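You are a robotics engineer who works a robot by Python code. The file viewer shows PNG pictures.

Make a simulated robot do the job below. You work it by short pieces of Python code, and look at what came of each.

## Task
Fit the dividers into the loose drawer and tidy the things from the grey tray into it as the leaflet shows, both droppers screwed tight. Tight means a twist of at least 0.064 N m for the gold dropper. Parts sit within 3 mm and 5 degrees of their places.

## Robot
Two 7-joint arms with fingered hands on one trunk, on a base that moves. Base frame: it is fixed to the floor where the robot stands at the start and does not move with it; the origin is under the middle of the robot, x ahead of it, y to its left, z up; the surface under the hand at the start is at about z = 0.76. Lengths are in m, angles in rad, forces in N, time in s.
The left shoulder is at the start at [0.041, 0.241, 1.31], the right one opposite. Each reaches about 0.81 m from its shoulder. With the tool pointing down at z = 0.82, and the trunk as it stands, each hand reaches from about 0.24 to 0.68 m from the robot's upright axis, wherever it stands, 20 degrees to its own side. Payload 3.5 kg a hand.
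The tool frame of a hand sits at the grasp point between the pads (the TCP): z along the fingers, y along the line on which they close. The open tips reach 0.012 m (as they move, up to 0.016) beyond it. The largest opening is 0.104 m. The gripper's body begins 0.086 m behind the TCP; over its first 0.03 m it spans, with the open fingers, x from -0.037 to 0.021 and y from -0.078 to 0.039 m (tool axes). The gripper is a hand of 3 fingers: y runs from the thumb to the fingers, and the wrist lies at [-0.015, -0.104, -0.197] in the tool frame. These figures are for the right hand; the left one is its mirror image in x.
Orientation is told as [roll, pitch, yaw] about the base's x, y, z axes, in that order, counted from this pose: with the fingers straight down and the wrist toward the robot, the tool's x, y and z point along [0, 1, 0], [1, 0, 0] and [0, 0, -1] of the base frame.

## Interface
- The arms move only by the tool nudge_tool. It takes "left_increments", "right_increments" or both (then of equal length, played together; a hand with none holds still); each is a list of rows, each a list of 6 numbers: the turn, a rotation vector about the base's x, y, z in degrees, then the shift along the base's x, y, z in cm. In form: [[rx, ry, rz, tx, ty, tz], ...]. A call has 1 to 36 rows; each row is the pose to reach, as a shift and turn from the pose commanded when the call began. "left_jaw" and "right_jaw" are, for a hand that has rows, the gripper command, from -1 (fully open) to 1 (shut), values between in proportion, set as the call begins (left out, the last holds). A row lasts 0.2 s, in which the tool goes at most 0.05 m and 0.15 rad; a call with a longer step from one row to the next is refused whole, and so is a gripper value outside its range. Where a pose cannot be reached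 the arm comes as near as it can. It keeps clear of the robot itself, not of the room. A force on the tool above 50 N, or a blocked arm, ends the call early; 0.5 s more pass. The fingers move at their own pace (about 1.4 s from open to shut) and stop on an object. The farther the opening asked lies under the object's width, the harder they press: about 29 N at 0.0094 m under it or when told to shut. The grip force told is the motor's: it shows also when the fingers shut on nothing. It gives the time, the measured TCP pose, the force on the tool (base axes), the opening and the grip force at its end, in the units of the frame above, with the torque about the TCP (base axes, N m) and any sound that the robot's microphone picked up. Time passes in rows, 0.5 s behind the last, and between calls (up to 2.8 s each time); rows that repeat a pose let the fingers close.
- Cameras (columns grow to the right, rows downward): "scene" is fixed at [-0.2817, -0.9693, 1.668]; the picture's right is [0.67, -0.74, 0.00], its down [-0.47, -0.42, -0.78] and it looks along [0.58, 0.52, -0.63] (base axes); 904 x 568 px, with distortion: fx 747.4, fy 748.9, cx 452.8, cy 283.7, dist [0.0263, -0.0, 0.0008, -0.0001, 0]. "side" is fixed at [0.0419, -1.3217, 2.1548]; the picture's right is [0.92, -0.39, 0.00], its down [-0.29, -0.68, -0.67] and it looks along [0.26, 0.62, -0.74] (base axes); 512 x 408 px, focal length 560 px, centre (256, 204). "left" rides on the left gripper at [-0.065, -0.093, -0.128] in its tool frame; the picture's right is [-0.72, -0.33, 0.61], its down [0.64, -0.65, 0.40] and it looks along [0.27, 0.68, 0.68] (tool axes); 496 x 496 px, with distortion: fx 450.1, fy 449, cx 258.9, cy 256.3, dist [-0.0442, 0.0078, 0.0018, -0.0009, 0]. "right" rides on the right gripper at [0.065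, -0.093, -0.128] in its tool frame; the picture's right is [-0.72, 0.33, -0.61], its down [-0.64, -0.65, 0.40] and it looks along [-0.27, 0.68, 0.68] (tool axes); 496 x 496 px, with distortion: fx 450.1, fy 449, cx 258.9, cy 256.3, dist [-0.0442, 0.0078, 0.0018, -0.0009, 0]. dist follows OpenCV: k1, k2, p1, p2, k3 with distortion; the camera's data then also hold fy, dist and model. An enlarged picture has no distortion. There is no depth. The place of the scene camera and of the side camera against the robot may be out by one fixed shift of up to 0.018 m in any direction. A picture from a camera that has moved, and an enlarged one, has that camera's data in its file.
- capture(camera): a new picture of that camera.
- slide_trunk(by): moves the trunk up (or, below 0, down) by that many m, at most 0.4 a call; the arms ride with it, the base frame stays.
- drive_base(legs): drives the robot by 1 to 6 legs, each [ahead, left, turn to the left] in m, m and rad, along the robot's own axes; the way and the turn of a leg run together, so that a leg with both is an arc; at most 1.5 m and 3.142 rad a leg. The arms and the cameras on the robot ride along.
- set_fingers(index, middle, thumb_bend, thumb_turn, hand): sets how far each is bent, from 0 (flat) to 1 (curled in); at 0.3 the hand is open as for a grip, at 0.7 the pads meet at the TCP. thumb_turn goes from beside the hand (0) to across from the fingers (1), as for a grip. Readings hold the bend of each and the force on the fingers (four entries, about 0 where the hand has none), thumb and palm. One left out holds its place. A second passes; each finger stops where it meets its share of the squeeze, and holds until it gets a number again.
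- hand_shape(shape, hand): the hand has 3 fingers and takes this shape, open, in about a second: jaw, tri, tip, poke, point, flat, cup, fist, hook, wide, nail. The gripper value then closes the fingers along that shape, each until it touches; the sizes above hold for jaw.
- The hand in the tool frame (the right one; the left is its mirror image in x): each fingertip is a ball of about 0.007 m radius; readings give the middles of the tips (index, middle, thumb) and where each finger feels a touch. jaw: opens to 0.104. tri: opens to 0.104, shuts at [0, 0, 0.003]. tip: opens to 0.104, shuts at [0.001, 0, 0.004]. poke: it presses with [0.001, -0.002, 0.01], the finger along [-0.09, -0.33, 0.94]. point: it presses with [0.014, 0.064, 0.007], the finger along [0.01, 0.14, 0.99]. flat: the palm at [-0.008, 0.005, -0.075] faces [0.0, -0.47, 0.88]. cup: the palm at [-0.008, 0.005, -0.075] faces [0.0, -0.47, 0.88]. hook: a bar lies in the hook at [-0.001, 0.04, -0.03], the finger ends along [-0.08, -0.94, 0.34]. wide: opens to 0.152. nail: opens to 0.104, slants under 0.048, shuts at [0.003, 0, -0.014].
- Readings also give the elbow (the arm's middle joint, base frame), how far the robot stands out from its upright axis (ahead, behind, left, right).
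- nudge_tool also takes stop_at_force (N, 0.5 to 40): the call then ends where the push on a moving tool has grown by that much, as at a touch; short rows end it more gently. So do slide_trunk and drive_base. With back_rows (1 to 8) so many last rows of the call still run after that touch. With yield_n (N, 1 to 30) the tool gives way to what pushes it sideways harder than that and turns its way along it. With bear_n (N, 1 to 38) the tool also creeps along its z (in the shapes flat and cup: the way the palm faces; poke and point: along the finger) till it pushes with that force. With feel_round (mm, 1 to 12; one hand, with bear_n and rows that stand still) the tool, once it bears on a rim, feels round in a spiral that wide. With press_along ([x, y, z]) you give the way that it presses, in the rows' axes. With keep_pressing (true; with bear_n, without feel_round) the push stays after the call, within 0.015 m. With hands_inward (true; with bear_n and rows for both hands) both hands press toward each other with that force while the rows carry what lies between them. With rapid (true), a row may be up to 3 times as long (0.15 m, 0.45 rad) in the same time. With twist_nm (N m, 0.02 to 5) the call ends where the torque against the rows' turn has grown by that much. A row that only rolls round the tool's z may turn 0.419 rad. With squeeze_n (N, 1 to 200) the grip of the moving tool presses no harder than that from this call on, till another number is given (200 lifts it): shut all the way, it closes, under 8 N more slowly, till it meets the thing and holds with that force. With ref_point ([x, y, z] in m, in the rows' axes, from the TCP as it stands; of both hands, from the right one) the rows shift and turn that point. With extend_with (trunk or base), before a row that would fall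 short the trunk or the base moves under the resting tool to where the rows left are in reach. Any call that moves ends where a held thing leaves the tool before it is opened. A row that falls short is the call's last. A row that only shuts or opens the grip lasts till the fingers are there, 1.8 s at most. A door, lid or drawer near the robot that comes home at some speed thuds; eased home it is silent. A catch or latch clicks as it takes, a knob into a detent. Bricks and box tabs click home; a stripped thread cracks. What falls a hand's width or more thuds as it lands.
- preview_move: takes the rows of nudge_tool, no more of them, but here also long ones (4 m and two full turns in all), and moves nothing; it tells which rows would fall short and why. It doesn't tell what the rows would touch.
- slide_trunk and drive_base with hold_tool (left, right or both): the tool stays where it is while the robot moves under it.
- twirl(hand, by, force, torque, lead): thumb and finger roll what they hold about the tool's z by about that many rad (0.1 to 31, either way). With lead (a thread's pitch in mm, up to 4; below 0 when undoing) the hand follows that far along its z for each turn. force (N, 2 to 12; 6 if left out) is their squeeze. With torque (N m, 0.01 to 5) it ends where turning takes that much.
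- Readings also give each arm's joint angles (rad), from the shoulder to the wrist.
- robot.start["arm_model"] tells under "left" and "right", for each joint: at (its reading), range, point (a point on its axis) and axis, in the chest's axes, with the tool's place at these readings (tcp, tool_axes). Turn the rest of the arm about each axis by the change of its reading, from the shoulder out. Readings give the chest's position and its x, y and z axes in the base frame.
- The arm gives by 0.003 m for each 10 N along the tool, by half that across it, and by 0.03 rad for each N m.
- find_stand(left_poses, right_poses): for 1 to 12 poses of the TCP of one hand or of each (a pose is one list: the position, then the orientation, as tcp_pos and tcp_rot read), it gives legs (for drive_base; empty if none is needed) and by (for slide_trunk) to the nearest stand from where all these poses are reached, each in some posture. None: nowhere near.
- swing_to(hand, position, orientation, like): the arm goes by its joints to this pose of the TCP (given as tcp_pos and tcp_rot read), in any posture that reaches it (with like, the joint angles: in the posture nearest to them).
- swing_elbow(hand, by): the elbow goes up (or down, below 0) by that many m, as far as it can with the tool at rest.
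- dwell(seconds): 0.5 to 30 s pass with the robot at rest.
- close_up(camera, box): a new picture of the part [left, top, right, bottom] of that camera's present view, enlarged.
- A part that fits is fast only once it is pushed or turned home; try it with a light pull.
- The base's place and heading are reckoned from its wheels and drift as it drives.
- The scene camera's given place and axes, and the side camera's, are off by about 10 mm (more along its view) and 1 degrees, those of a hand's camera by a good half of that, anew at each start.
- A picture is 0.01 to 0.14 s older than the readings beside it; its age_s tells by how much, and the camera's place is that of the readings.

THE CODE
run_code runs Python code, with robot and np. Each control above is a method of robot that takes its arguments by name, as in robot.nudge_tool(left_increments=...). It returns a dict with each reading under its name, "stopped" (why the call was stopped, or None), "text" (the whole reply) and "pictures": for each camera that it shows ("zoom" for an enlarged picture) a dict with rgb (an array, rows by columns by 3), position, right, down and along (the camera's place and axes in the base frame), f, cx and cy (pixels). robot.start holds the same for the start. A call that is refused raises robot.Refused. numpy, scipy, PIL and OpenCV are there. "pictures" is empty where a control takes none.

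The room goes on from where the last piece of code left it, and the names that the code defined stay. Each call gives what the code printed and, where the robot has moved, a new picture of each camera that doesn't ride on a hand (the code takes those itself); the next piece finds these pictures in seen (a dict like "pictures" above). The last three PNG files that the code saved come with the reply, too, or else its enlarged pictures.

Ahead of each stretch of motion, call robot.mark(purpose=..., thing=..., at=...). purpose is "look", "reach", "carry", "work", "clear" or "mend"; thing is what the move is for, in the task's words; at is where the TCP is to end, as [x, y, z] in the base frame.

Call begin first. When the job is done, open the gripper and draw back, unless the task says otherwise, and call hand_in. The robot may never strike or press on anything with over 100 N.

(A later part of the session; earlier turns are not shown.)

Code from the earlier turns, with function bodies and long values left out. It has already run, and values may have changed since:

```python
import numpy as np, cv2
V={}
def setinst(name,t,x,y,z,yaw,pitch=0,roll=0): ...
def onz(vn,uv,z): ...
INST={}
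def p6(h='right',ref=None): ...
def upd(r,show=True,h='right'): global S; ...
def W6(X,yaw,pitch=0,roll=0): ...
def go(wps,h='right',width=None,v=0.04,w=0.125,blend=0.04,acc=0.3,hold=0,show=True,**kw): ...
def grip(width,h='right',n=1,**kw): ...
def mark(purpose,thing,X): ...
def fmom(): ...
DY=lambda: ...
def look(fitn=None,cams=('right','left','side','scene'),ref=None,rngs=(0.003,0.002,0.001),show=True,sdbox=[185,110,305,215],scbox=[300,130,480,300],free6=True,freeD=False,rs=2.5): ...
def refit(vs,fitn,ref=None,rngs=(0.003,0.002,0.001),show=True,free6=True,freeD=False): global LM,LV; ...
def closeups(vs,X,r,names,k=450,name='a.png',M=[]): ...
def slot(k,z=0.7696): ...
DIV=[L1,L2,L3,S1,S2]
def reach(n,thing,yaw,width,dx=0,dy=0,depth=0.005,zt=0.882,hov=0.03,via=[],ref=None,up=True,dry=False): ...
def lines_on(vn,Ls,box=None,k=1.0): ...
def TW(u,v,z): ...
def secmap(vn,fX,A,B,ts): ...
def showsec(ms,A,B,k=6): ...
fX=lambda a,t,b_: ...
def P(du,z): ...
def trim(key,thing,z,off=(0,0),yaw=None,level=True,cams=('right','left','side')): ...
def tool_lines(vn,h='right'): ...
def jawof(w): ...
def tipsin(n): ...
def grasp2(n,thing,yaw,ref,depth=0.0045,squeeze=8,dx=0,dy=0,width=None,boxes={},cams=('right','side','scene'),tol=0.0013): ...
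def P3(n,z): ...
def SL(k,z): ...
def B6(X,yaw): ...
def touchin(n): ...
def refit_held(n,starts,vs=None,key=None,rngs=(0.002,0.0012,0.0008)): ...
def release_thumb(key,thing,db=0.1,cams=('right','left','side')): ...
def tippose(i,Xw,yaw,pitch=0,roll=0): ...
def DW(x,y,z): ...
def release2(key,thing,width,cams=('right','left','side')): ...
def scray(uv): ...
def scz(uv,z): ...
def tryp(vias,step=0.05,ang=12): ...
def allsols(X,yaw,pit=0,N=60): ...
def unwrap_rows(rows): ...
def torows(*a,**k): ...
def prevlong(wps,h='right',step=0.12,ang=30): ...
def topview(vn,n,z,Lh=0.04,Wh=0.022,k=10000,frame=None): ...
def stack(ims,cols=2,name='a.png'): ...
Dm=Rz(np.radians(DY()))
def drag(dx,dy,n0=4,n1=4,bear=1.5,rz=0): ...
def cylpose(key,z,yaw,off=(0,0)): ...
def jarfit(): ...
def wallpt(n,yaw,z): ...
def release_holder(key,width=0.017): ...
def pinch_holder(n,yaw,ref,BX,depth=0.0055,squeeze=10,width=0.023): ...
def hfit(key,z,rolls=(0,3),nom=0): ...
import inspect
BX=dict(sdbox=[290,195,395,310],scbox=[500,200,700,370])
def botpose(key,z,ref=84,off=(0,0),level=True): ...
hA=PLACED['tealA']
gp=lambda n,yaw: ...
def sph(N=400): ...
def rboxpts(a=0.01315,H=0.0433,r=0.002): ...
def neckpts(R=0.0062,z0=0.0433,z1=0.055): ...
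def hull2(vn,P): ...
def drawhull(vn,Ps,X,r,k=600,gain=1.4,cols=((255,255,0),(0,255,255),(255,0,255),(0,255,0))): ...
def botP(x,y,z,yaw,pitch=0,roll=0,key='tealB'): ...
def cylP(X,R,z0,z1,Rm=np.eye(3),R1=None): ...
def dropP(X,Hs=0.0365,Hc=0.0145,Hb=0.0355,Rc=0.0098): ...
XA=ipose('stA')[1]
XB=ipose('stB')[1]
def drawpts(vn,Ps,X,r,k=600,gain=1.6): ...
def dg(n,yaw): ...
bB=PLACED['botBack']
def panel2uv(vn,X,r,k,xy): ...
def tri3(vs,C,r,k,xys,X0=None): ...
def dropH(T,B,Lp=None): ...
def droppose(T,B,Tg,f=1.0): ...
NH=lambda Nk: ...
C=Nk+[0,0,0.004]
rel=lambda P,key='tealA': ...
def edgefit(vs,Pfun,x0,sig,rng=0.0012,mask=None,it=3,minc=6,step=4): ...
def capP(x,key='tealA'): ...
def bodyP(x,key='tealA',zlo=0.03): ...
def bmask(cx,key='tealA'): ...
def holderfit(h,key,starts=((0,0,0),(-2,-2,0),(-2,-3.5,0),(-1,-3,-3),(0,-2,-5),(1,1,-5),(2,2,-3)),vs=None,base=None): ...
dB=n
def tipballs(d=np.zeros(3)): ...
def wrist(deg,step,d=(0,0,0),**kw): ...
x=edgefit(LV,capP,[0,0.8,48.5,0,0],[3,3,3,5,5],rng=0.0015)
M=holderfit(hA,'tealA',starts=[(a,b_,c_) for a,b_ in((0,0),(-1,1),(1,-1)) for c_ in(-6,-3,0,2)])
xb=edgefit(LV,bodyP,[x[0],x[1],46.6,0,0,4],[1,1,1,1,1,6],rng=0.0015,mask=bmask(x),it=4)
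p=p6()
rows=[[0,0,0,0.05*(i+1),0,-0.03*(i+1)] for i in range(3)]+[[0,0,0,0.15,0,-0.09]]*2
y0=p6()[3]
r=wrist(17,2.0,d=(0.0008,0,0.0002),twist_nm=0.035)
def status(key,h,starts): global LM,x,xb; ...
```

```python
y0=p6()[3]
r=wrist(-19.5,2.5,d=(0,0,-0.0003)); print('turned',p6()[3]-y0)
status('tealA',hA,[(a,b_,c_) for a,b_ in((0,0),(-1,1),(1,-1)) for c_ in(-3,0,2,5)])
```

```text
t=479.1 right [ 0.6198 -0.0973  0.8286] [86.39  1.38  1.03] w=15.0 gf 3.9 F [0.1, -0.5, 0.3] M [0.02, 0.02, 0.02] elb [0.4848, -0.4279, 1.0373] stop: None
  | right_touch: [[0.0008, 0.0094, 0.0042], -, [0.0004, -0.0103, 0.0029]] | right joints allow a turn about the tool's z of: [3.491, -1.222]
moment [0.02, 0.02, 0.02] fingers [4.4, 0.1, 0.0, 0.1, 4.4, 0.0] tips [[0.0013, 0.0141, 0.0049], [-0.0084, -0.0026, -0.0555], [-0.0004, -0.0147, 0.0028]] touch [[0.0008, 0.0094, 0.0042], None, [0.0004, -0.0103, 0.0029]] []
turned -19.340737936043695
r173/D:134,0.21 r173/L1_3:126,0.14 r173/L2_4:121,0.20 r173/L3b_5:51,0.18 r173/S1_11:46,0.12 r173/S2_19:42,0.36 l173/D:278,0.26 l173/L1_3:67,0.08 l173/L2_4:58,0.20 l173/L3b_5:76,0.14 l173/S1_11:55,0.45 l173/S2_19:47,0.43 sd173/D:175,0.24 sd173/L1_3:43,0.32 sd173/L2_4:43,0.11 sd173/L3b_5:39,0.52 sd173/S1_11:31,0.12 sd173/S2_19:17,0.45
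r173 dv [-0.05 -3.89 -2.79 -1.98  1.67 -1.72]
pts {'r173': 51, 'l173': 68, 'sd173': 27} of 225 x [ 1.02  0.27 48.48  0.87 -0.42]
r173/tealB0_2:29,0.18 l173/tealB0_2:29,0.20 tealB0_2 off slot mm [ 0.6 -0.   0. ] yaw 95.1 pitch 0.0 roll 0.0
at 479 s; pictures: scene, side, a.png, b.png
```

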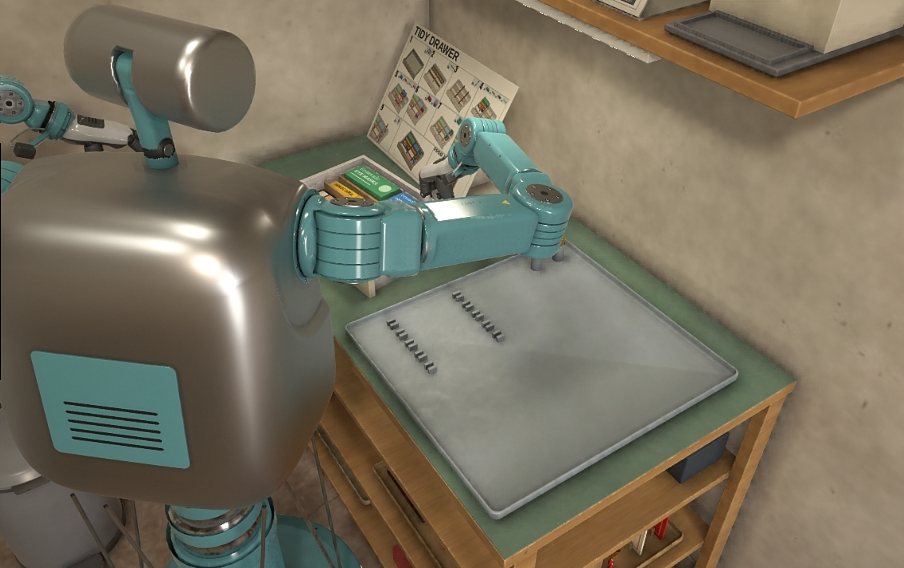

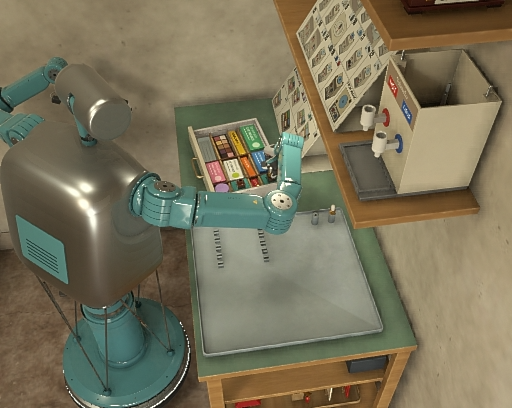

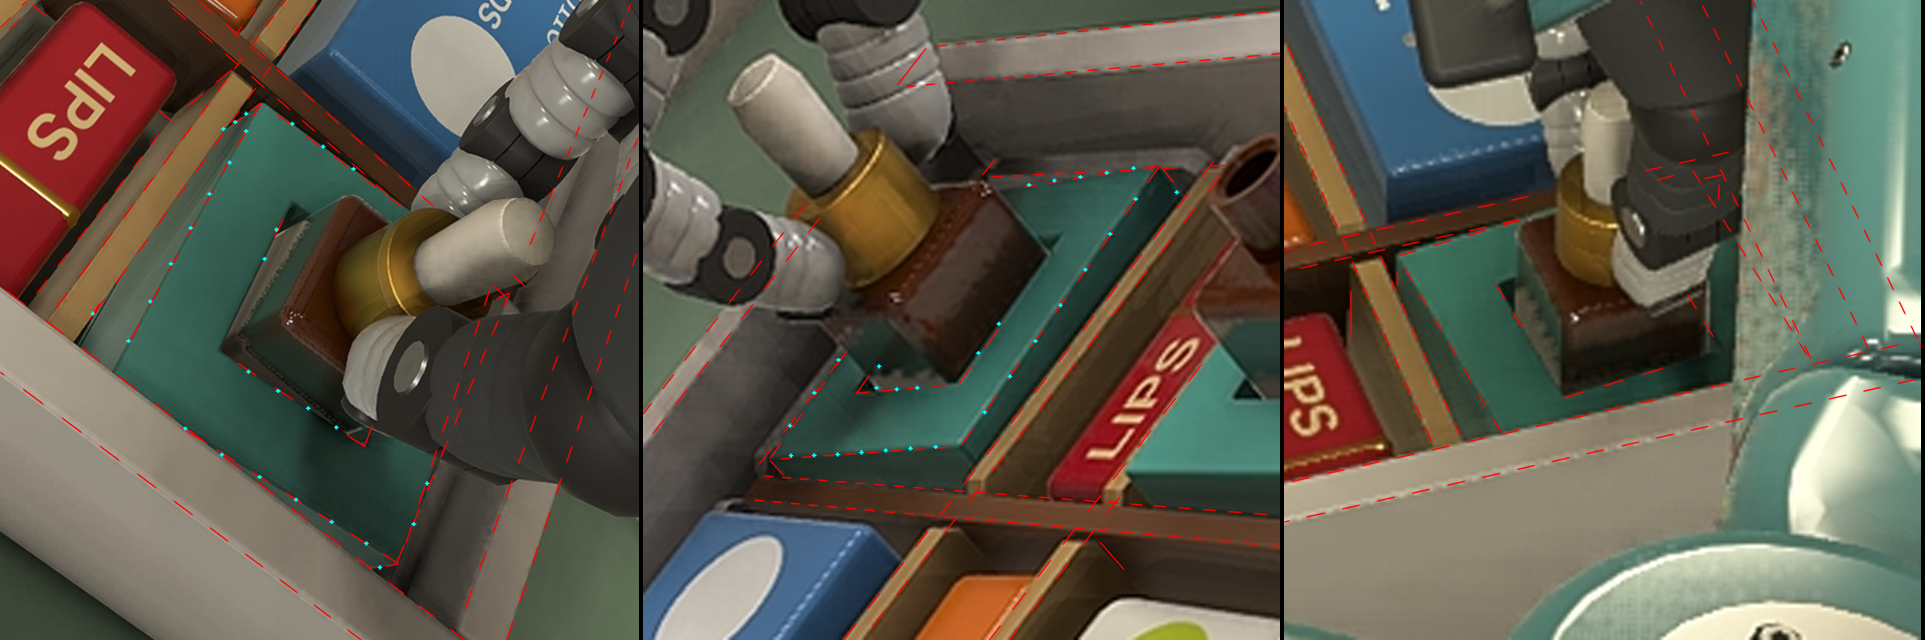

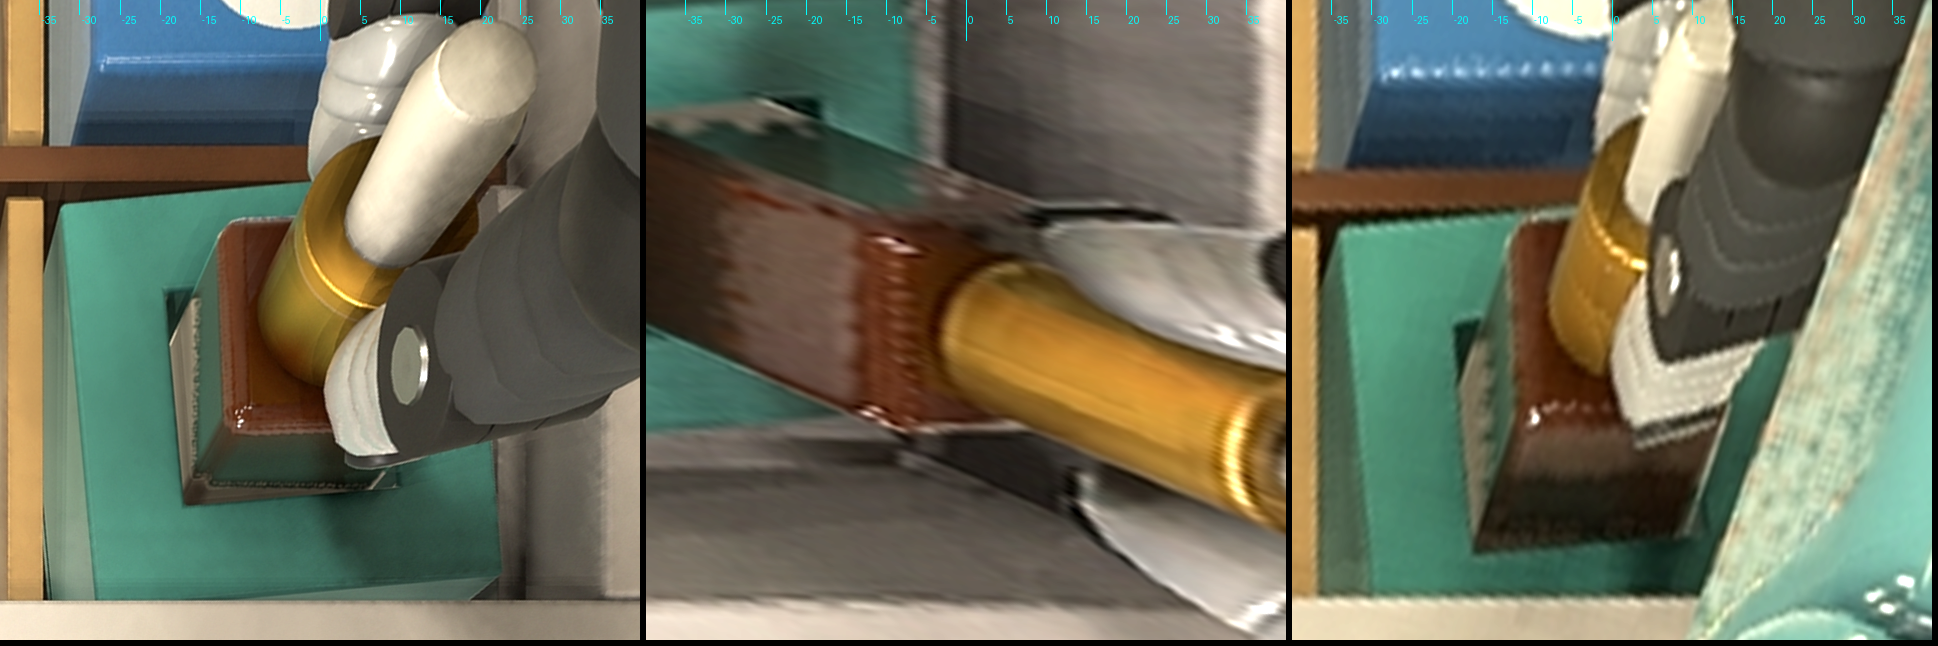

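```python
y0=p6()[3]
r=wrist(-9,2.0,d=(-0.0005,0.0003,0)); print('turned',p6()[3]-y0)
status('tealA',hA,[(a,b_,c_) for a,b_ in((0,0),(-1,1),(1,-1)) for c_ in(-3,0,2,5)])
```

```text
t=480.6 right [ 0.619  -0.0959  0.8292] [77.51  1.38  0.97] w=13.9 gf 5.4 F [-0.9, 0.0, 0.5] M [0.02, -0.02, 0.01] elb [0.4787, -0.4372, 1.0407] stop: None
  | right_touch: [[0.0008, 0.0089, 0.0039], -, [0.0002, -0.0097, 0.0024]] | right joints allow a turn about the tool's z of: [3.316, -1.396]
moment [0.02, -0.02, 0.01] fingers [3.8, 0.0, 0.0, 0.0, 4.2, 0.1] tips [[0.0013, 0.0141, 0.0049], [-0.0094, -0.0029, -0.0558], [0.0006, -0.0166, 0.0028]] touch [[0.0008, 0.0089, 0.0039], None, [0.0002, -0.0097, 0.0024]] []
turned -8.715544468134226
r174/D:130,0.19 r174/L1_3:125,0.20 r174/L2_4:93,0.12 r174/L3b_5:36,0.27 r174/S1_11:47,0.13 r174/S2_19:34,0.44 l174/D:277,0.26 l174/L1_3:67,0.08 l174/L2_4:57,0.19 l174/L3b_5:77,0.14 l174/S1_11:54,0.44 l174/S2_19:47,0.45 sd174/D:175,0.24 sd174/L1_3:37,0.36 sd174/L2_4:45,0.12 sd174/L3b_5:40,0.52 sd174/S1_11:31,0.12 sd174/S2_19:19,0.45
r174 dv [-0.33 -0.44 -3.9  -2.24  0.22 -1.78]
pts {'r174': 50, 'l174': 29, 'sd174': 17} of 156 x [-0.13  0.74 48.7  -1.15 -0.53]
r174/tealB0_2:31,0.13 l174/tealB0_2:33,0.16 tealB0_2 off slot mm [0.4 1.7 0. ] yaw 88.8 pitch 0.0 roll 0.0
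at 481 s; pictures: scene, side, a.png, b.png
```

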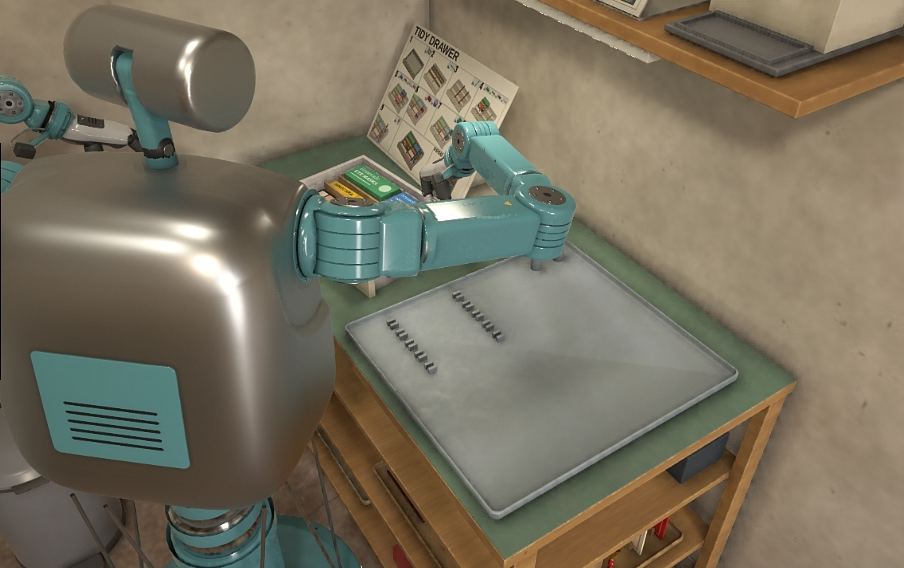

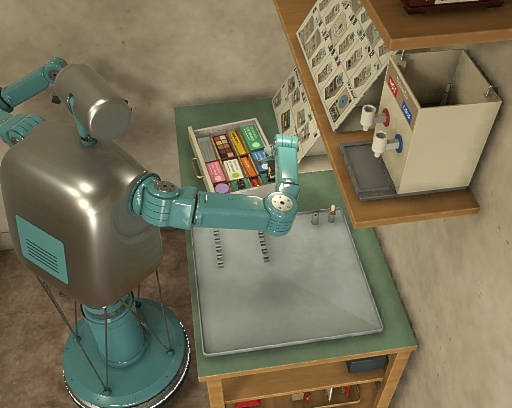

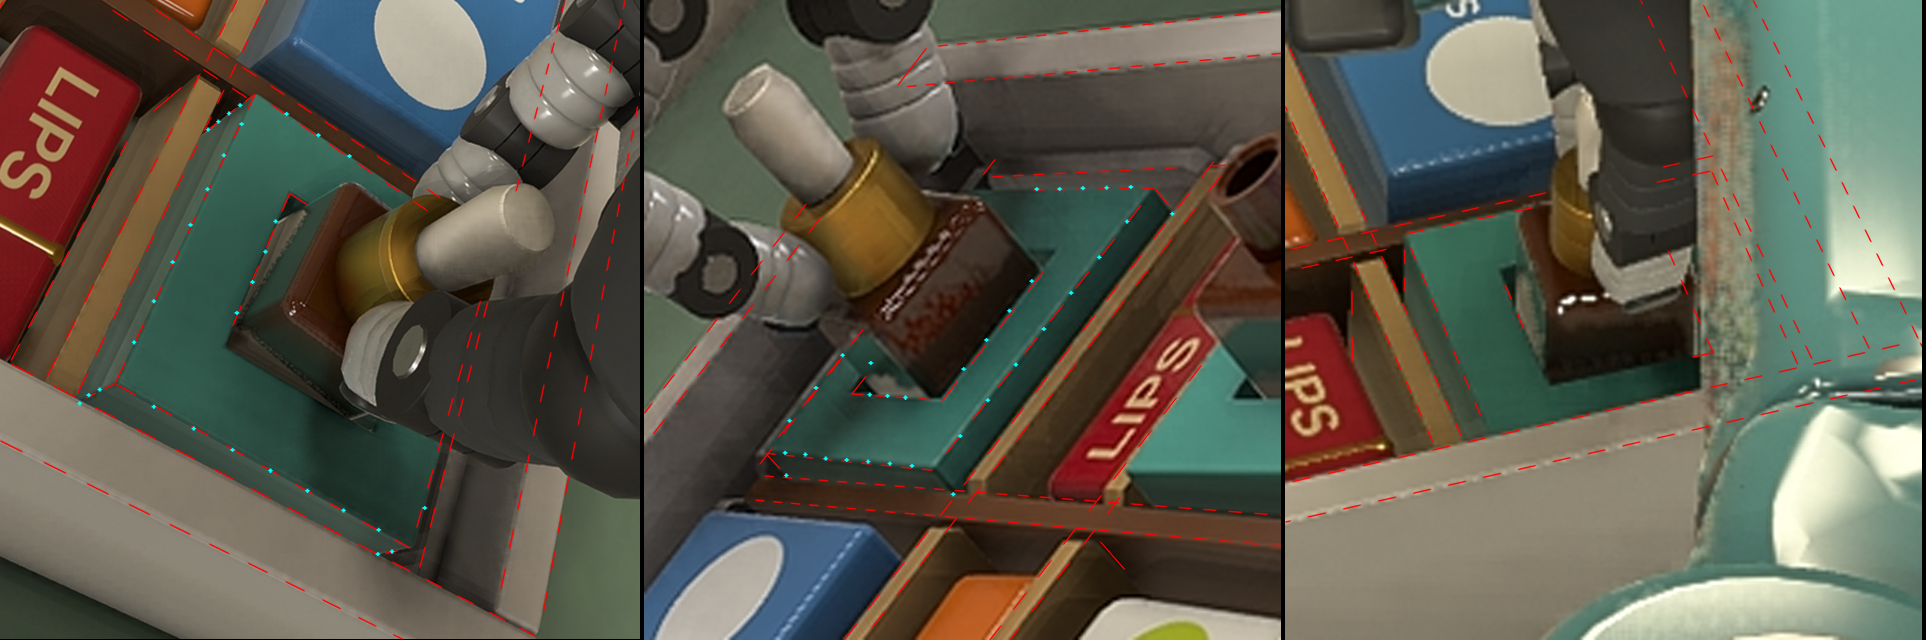

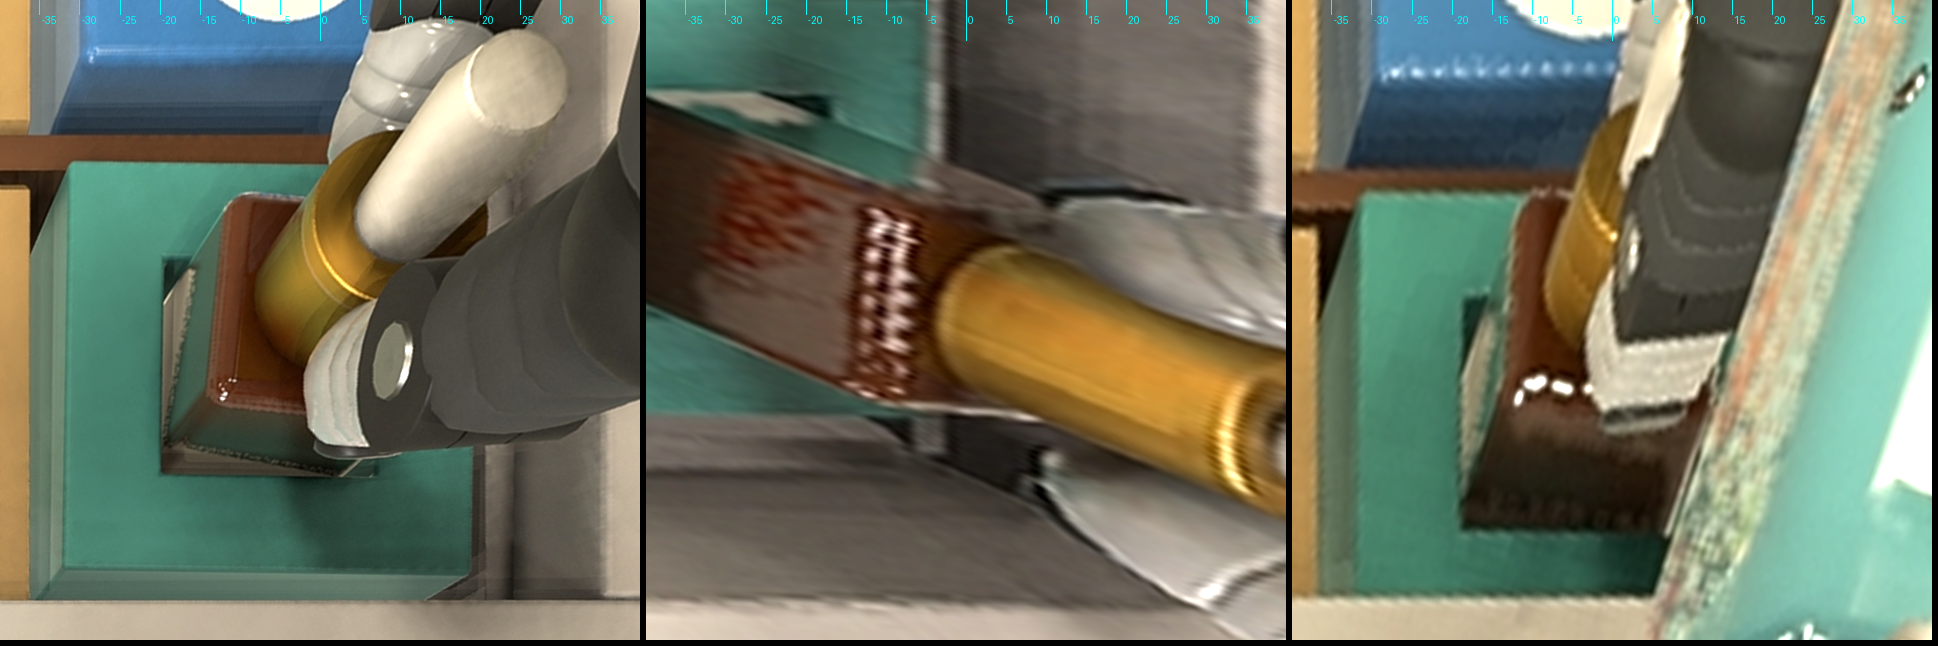

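```python
mark('work','bottle',p6()[:3]+[0,-0.002,0]); y0=p6()[3]
r=wrist(8.5,2.0,d=(-0.0002,-0.0022,0)); print('turned',p6()[3]-y0)
status('tealA',hA,[(a,b_,c_) for a,b_ in((0,0),(0,1.5),(1,-1)) for c_ in(-3,0,2)])
```

```text
t=481.8 right [ 0.62   -0.0955  0.829 ] [85.93  1.26  0.8 ] w=14.8 gf 5.3 F [-0.1, -0.3, 1.0] M [0.0, 0.01, 0.02] elb [0.4821, -0.4298, 1.0354] stop: None
  | right_touch: [[0.0008, 0.009, 0.0044], -, [0.0008, -0.0104, 0.0027]] | right joints allow a turn about the tool's z of: [3.491, -1.222]
moment [0.0, 0.01, 0.02] fingers [5.0, 0.0, 0.0, 0.0, 4.9, 0.0] tips [[0.0013, 0.0141, 0.0049], [-0.0089, -0.0022, -0.0578], [0.0007, -0.0153, 0.003]] touch [[0.0008, 0.009, 0.0044], None, [0.0008, -0.0104, 0.0027]] []
turned 8.646499391460111
r175/D:131,0.20 r175/L1_3:125,0.13 r175/L2_4:123,0.22 r175/L3b_5:48,0.16 r175/S1_11:46,0.10 r175/S2_19:37,0.37 l175/D:278,0.26 l175/L1_3:66,0.07 l175/L2_4:57,0.20 l175/L3b_5:79,0.14 l175/S1_11:55,0.43 l175/S2_19:47,0.43 sd175/D:175,0.24 sd175/L1_3:43,0.32 sd175/L2_4:44,0.11 sd175/L3b_5:40,0.53 sd175/S1_11:31,0.12 sd175/S2_19:18,0.45
r175 dv [ 2.09 -2.77 -3.97 -0.92  0.94 -1.17]
pts {'r175': 50, 'l175': 75, 'sd175': 34} of 221 x [ 0.27  0.25 48.49  0.24 -0.39]
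r175/tealB0_2:34,0.06 l175/tealB0_2:33,0.09 tealB0_2 off slot mm [0.1 0.5 0. ] yaw 87.2 pitch 0.0 roll 0.0
at 482 s; pictures: scene, side, a.png, b.png
```

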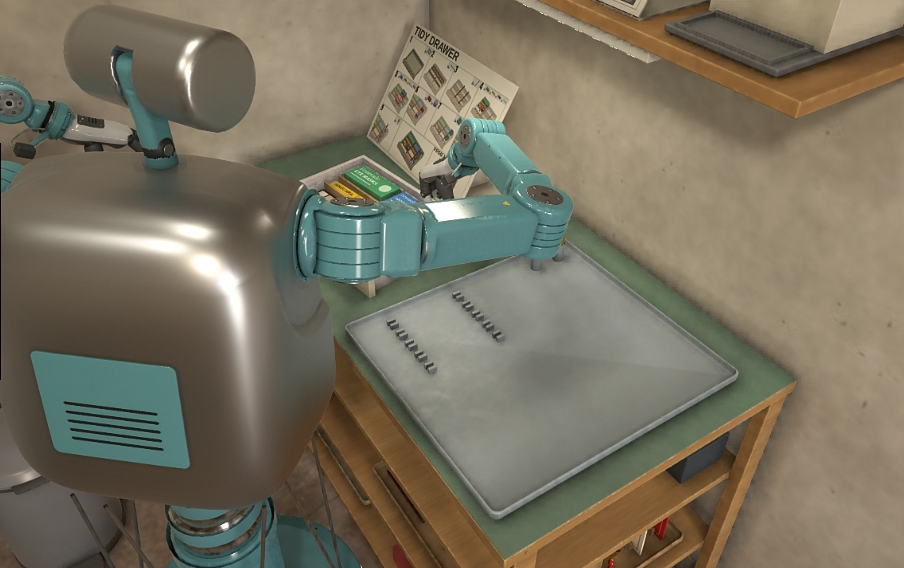

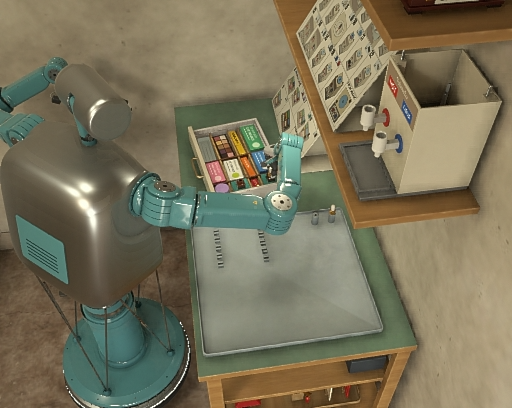

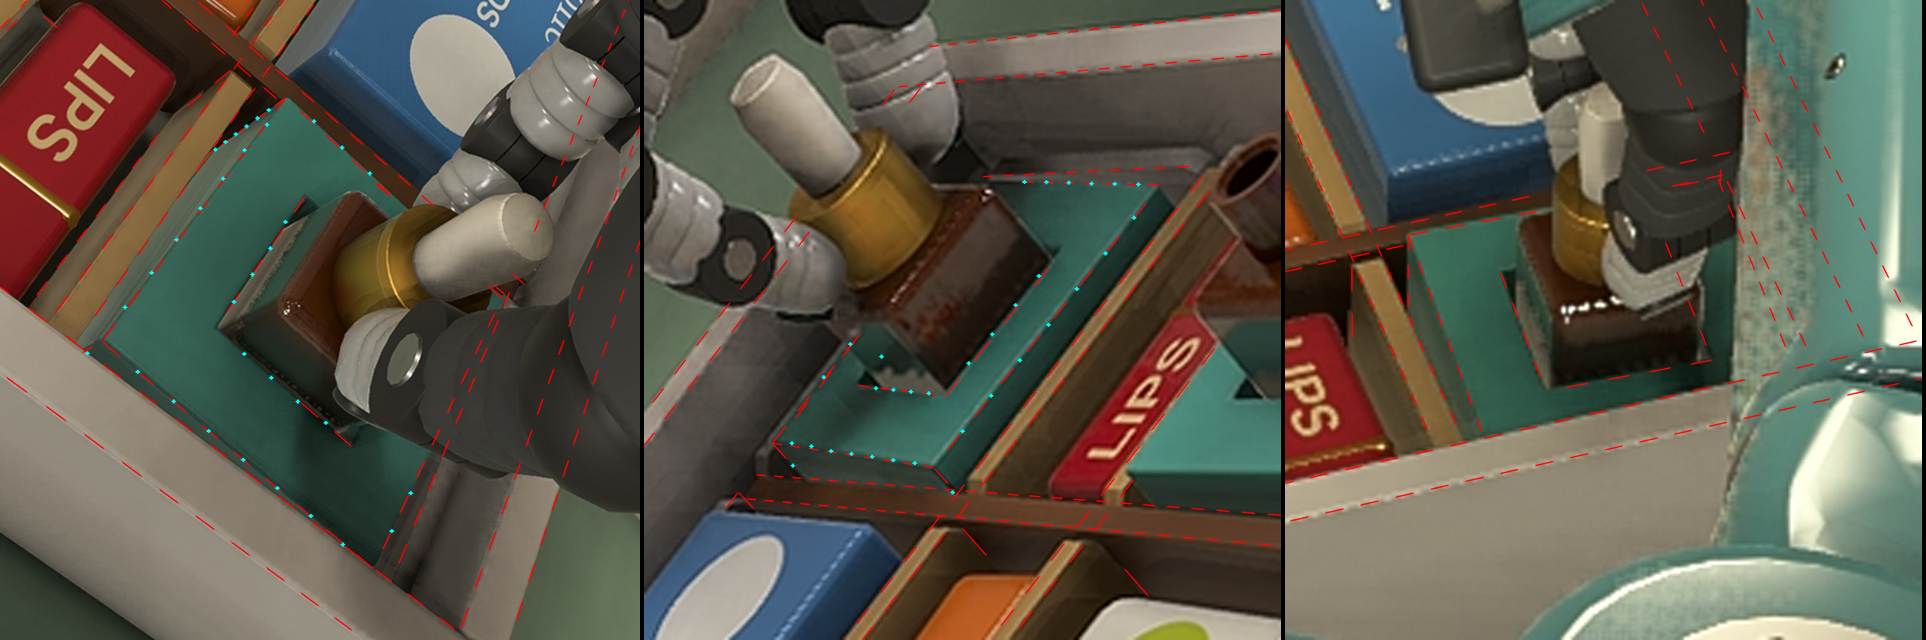

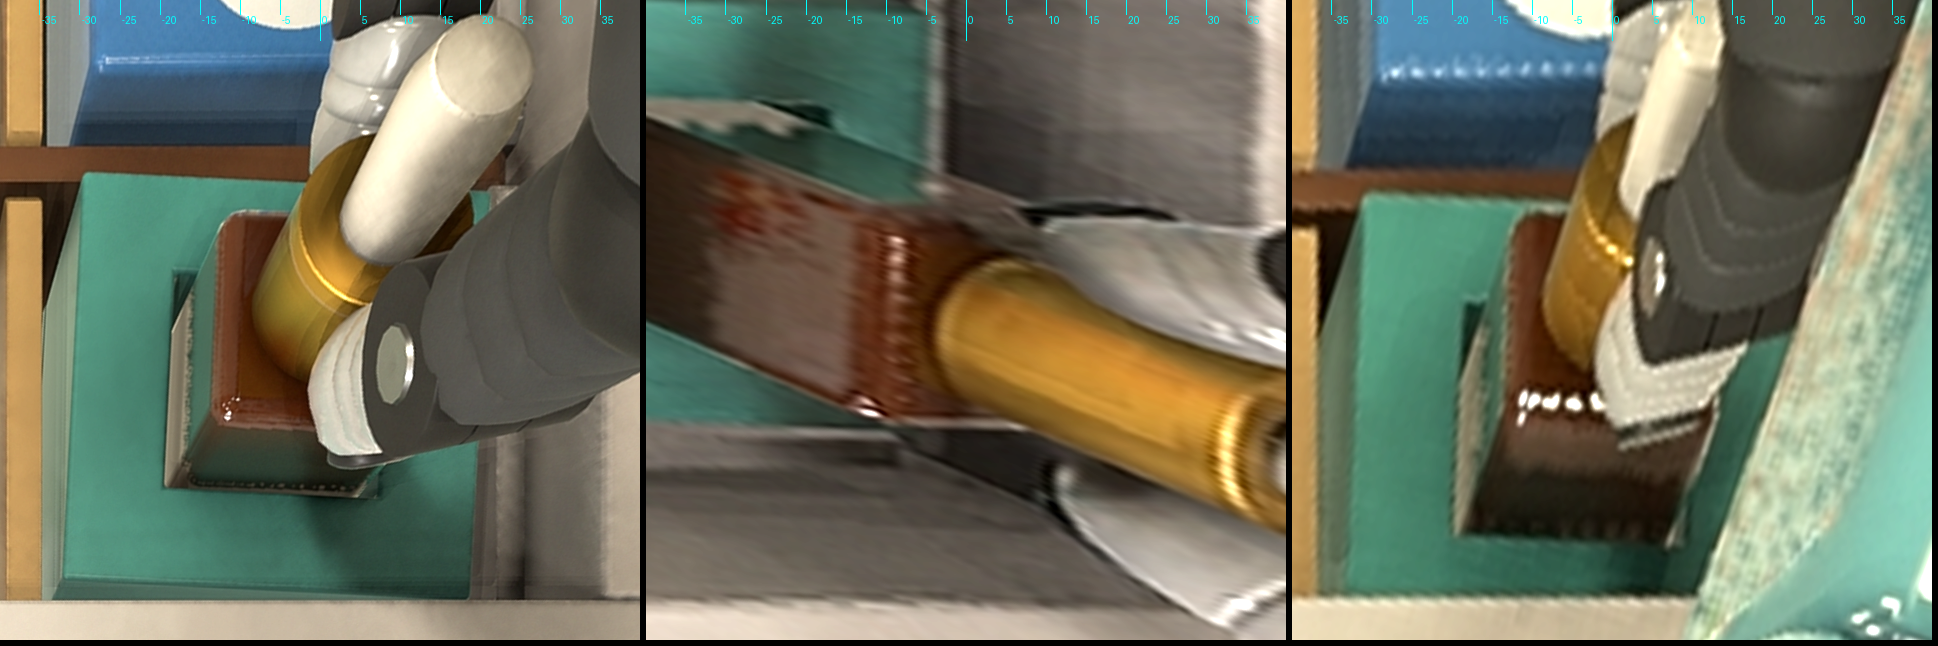

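```python
mark('clear','dropper',p6()[:3]); grip(0.032); fmom()
status('tealA',hA,[(a,b_,c_) for a,b_ in((0,0),(0,1.5),(1,-1)) for c_ in(-3,0,2)])
```

```text
t=483.1 right [ 0.6198 -0.0954  0.8289] [85.81  1.38  0.8 ] w=31.2 gf 0.0 F [0.4, -0.8, -1.0] M [0.04, 0.0, 0.04] elb [0.4821, -0.4298, 1.0354] stop: None
  | left_mean force: [-0.2, 0.06, -0.02] | right_mean force: [-0.41, 0.19, 0.25] | right joints allow a turn about the tool's z of: [3.491, -1.222]
fingers [0.1, 0.1, 0.0, 0.1, 0.0, 0.0] touch None tips [[0.0001, 0.0227, 0.0046], [-0.0092, -0.0028, -0.0502], [0.0004, -0.0243, 0.0026]] moment None
r176/D:130,0.20 r176/L1_3:125,0.13 r176/L2_4:123,0.23 r176/L3b_5:48,0.15 r176/S1_11:46,0.12 r176/S2_19:40,0.34 l176/D:274,0.26 l176/L1_3:66,0.07 l176/L2_4:57,0.19 l176/L3b_5:78,0.14 l176/S1_11:55,0.45 l176/S2_19:47,0.41 sd176/D:174,0.24 sd176/L1_3:43,0.32 sd176/L2_4:44,0.11 sd176/L3b_5:39,0.52 sd176/S1_11:31,0.12 sd176/S2_19:17,0.45
r176 dv [ 2.26 -2.57 -3.63 -1.01  0.98 -1.22]
pts {'r176': 74, 'l176': 85, 'sd176': 35} of 254 x [ 0.28  0.07 48.46  0.46 -0.68]
r176/tealB0_2:33,0.13 l176/tealB0_2:33,0.15 tealB0_2 off slot mm [-0.   0.5  0. ] yaw 86.9 pitch 0.0 roll 0.0
at 483 s; pictures: scene, side, a.png, b.png
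```

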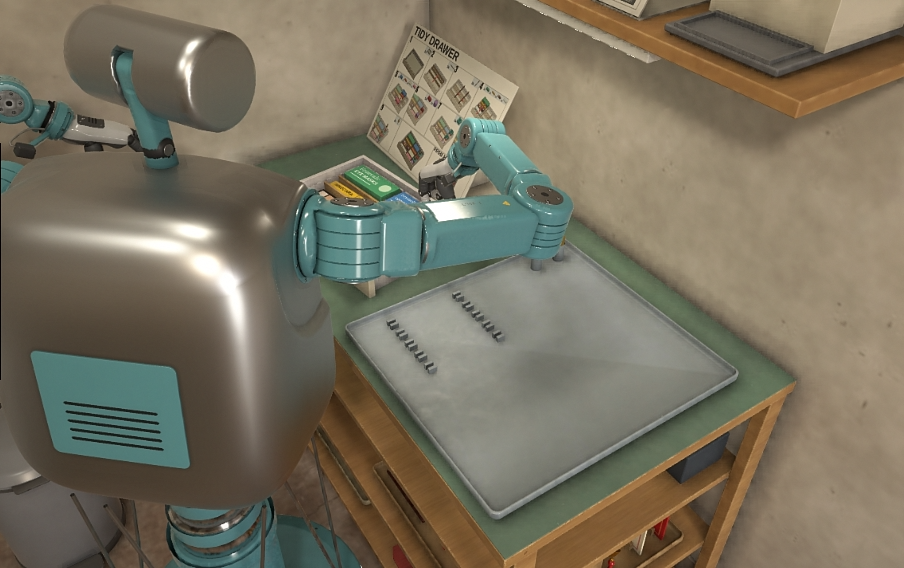

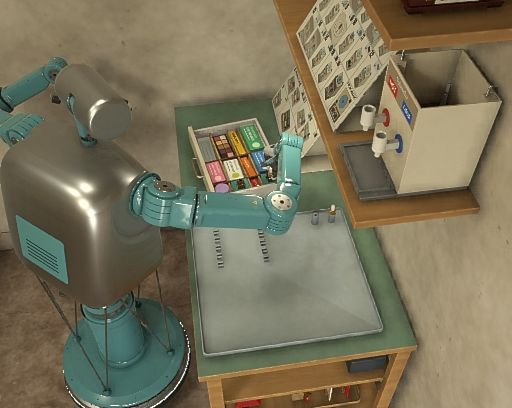

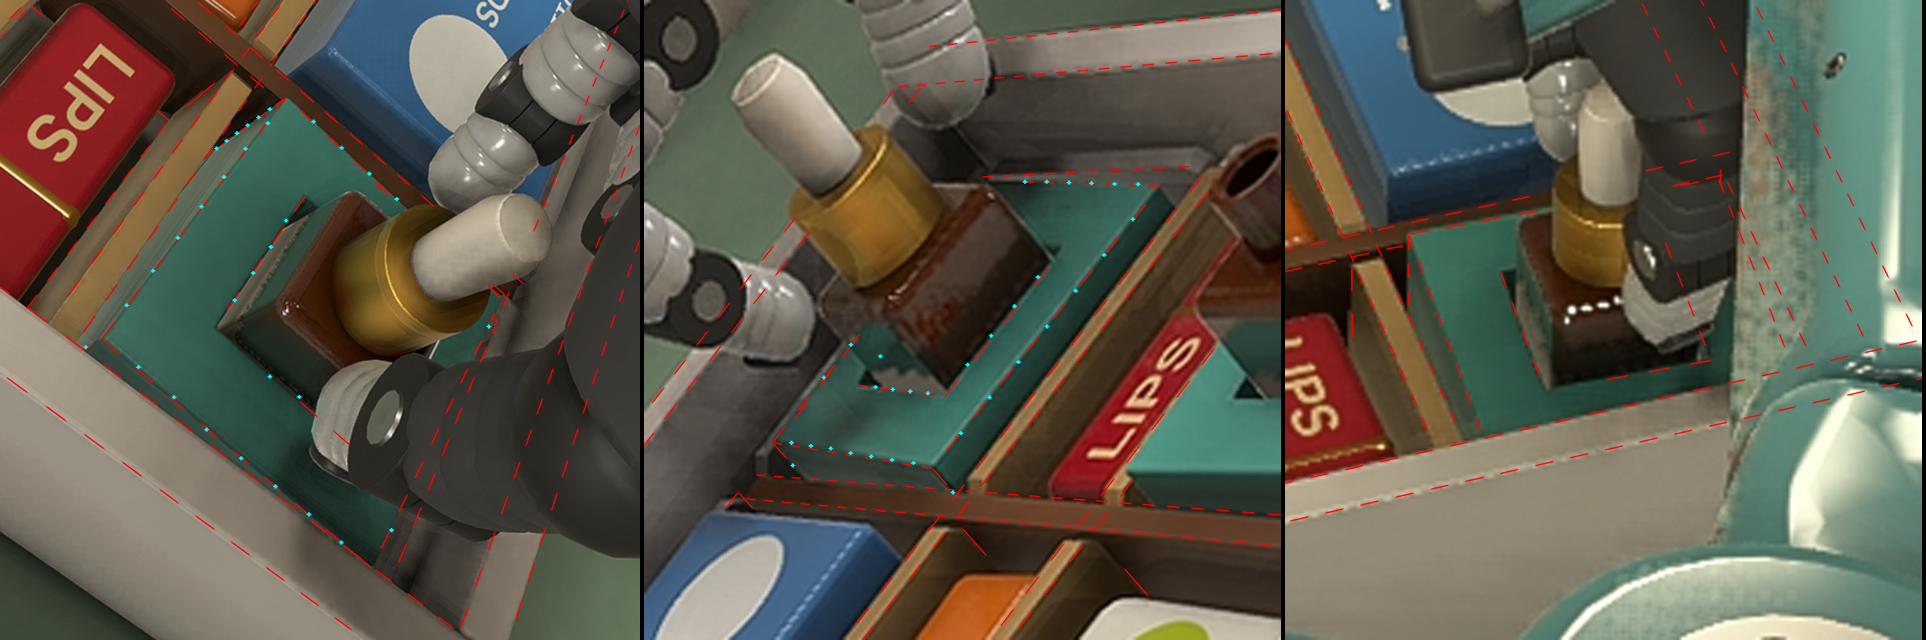

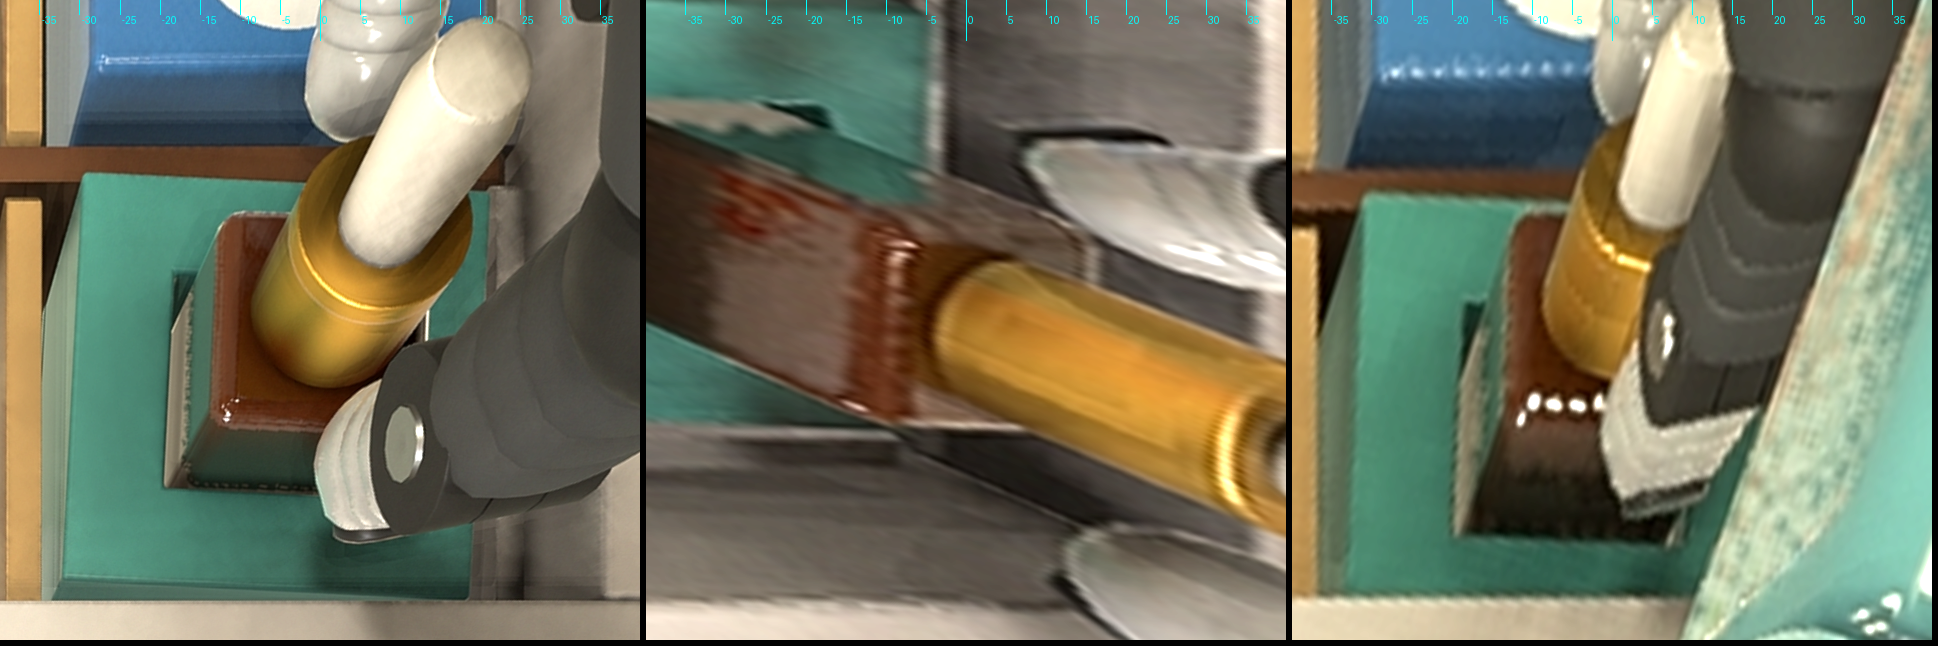

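```python
setinst(dB,INST[dB],*(slot('tealA')+Dm@np.array(x[:3])*0.001),0); setinst(bB,INST[bB],*(slot('tealA')+Dm@[0.0003,0.0002,0.0033]),np.radians(DY()-1))
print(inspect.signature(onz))
s=V['r160']['rgb'].shape[1]/620
for uv in [(325,205),(385,277),(618,165)]:
    try: print(np.round(onz('r160',np.array(uv)*s,0.765),3))
    except Exception as e: print(e)
n='dropB0'; g=dg(n,80)+[0,0,-0.001]; p=p6(); print(g)
wps=[np.r_[p[:2],0.872,p[3:]],W6([0.665,-0.215,0.885],82),W6([g[0],g[1],0.872],80),W6(g+[0,0,0.02],80),W6(g+[0,0,0.003],80)]
r=prevlong(wps)
```

```text
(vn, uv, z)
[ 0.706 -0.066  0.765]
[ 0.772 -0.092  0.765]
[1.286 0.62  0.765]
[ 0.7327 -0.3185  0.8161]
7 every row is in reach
at 483 s; pictures: scene, side
```

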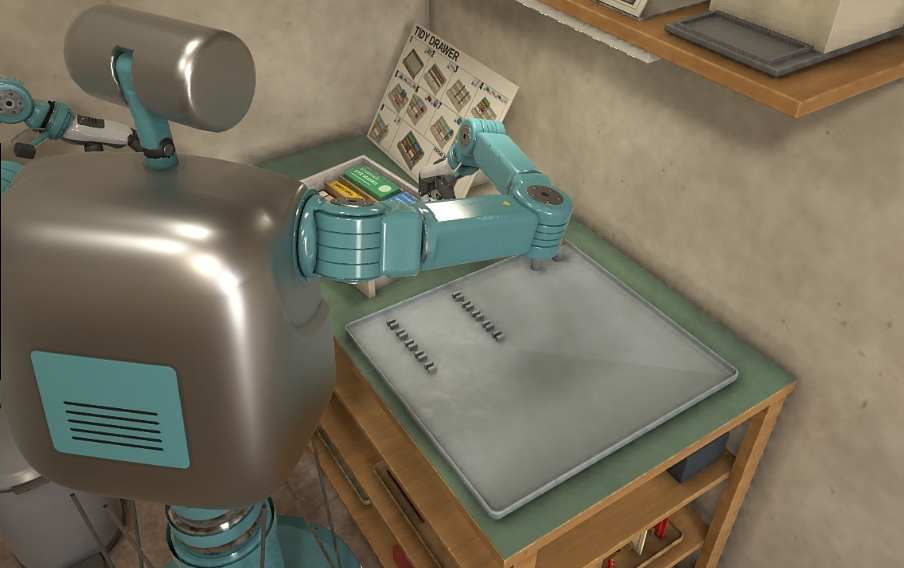

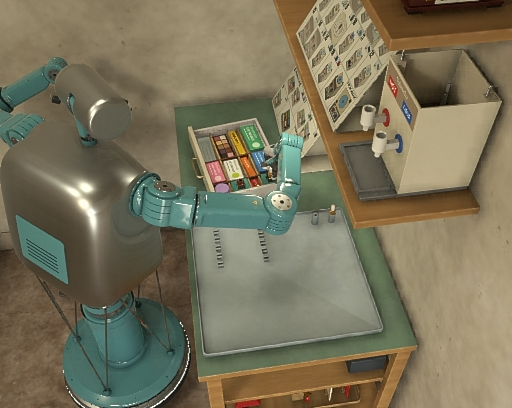

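```python
mark('reach','dropper',g)
go(wps[:3]+[W6(g+[0,0,0.016],80)],v=[0.02,0.04,0.04,0.015],blend=0.025); fmom()
look([],ref=['stA','stB','dropB0'],cams=('right','side','scene'),free6=False,show=False,**BX)
t=tipsin(n); print('pinch centre',np.round((t[0]+t[2])/2,1),'p6',p6())
stack([drawhull(v,dropP(XB,Hs=0.0372,Hc=0.0141,Hb=0.0348)+[cylP(XA,0.011,0,0.0372)],XB+[-0.015,0,0.04],0.06,k=640,gain=1.2,cols=((255,0,0),(0,0,255),(255,0,255),(0,0,0))) for v in LV],3)
```

```text
t=486.2 right [ 0.7318 -0.3222  0.8324] [80.6   0.17  0.29] w=31.3 gf 0.0 F [-0.5, 0.7, 0.4] M [0.02, -0.02, 0.0] elb [0.4586, -0.4853, 1.0522] stop: None
  | right joints allow a turn about the tool's z of: [3.316, -0.349]
fingers [0.0, 0.0, 0.1, 0.0, 0.0, 0.0] touch None tips [[0.0001, 0.0227, 0.0046], [-0.0082, -0.0038, -0.0469], [0.0004, -0.0243, 0.0026]] moment None
r177/stA:16,0.04 r177/stB:10,0.03 r177/dropB0:19,0.06
r177 dv [ 0.21  0.09  0.03 -1.29  1.48 -1.63]
pinch centre [-2.1 -3.  23.1] p6 [ 0.7305 -0.3207  0.8308 80.603   0.161   0.2934]
at 486 s; pictures: scene, side, a.png
```

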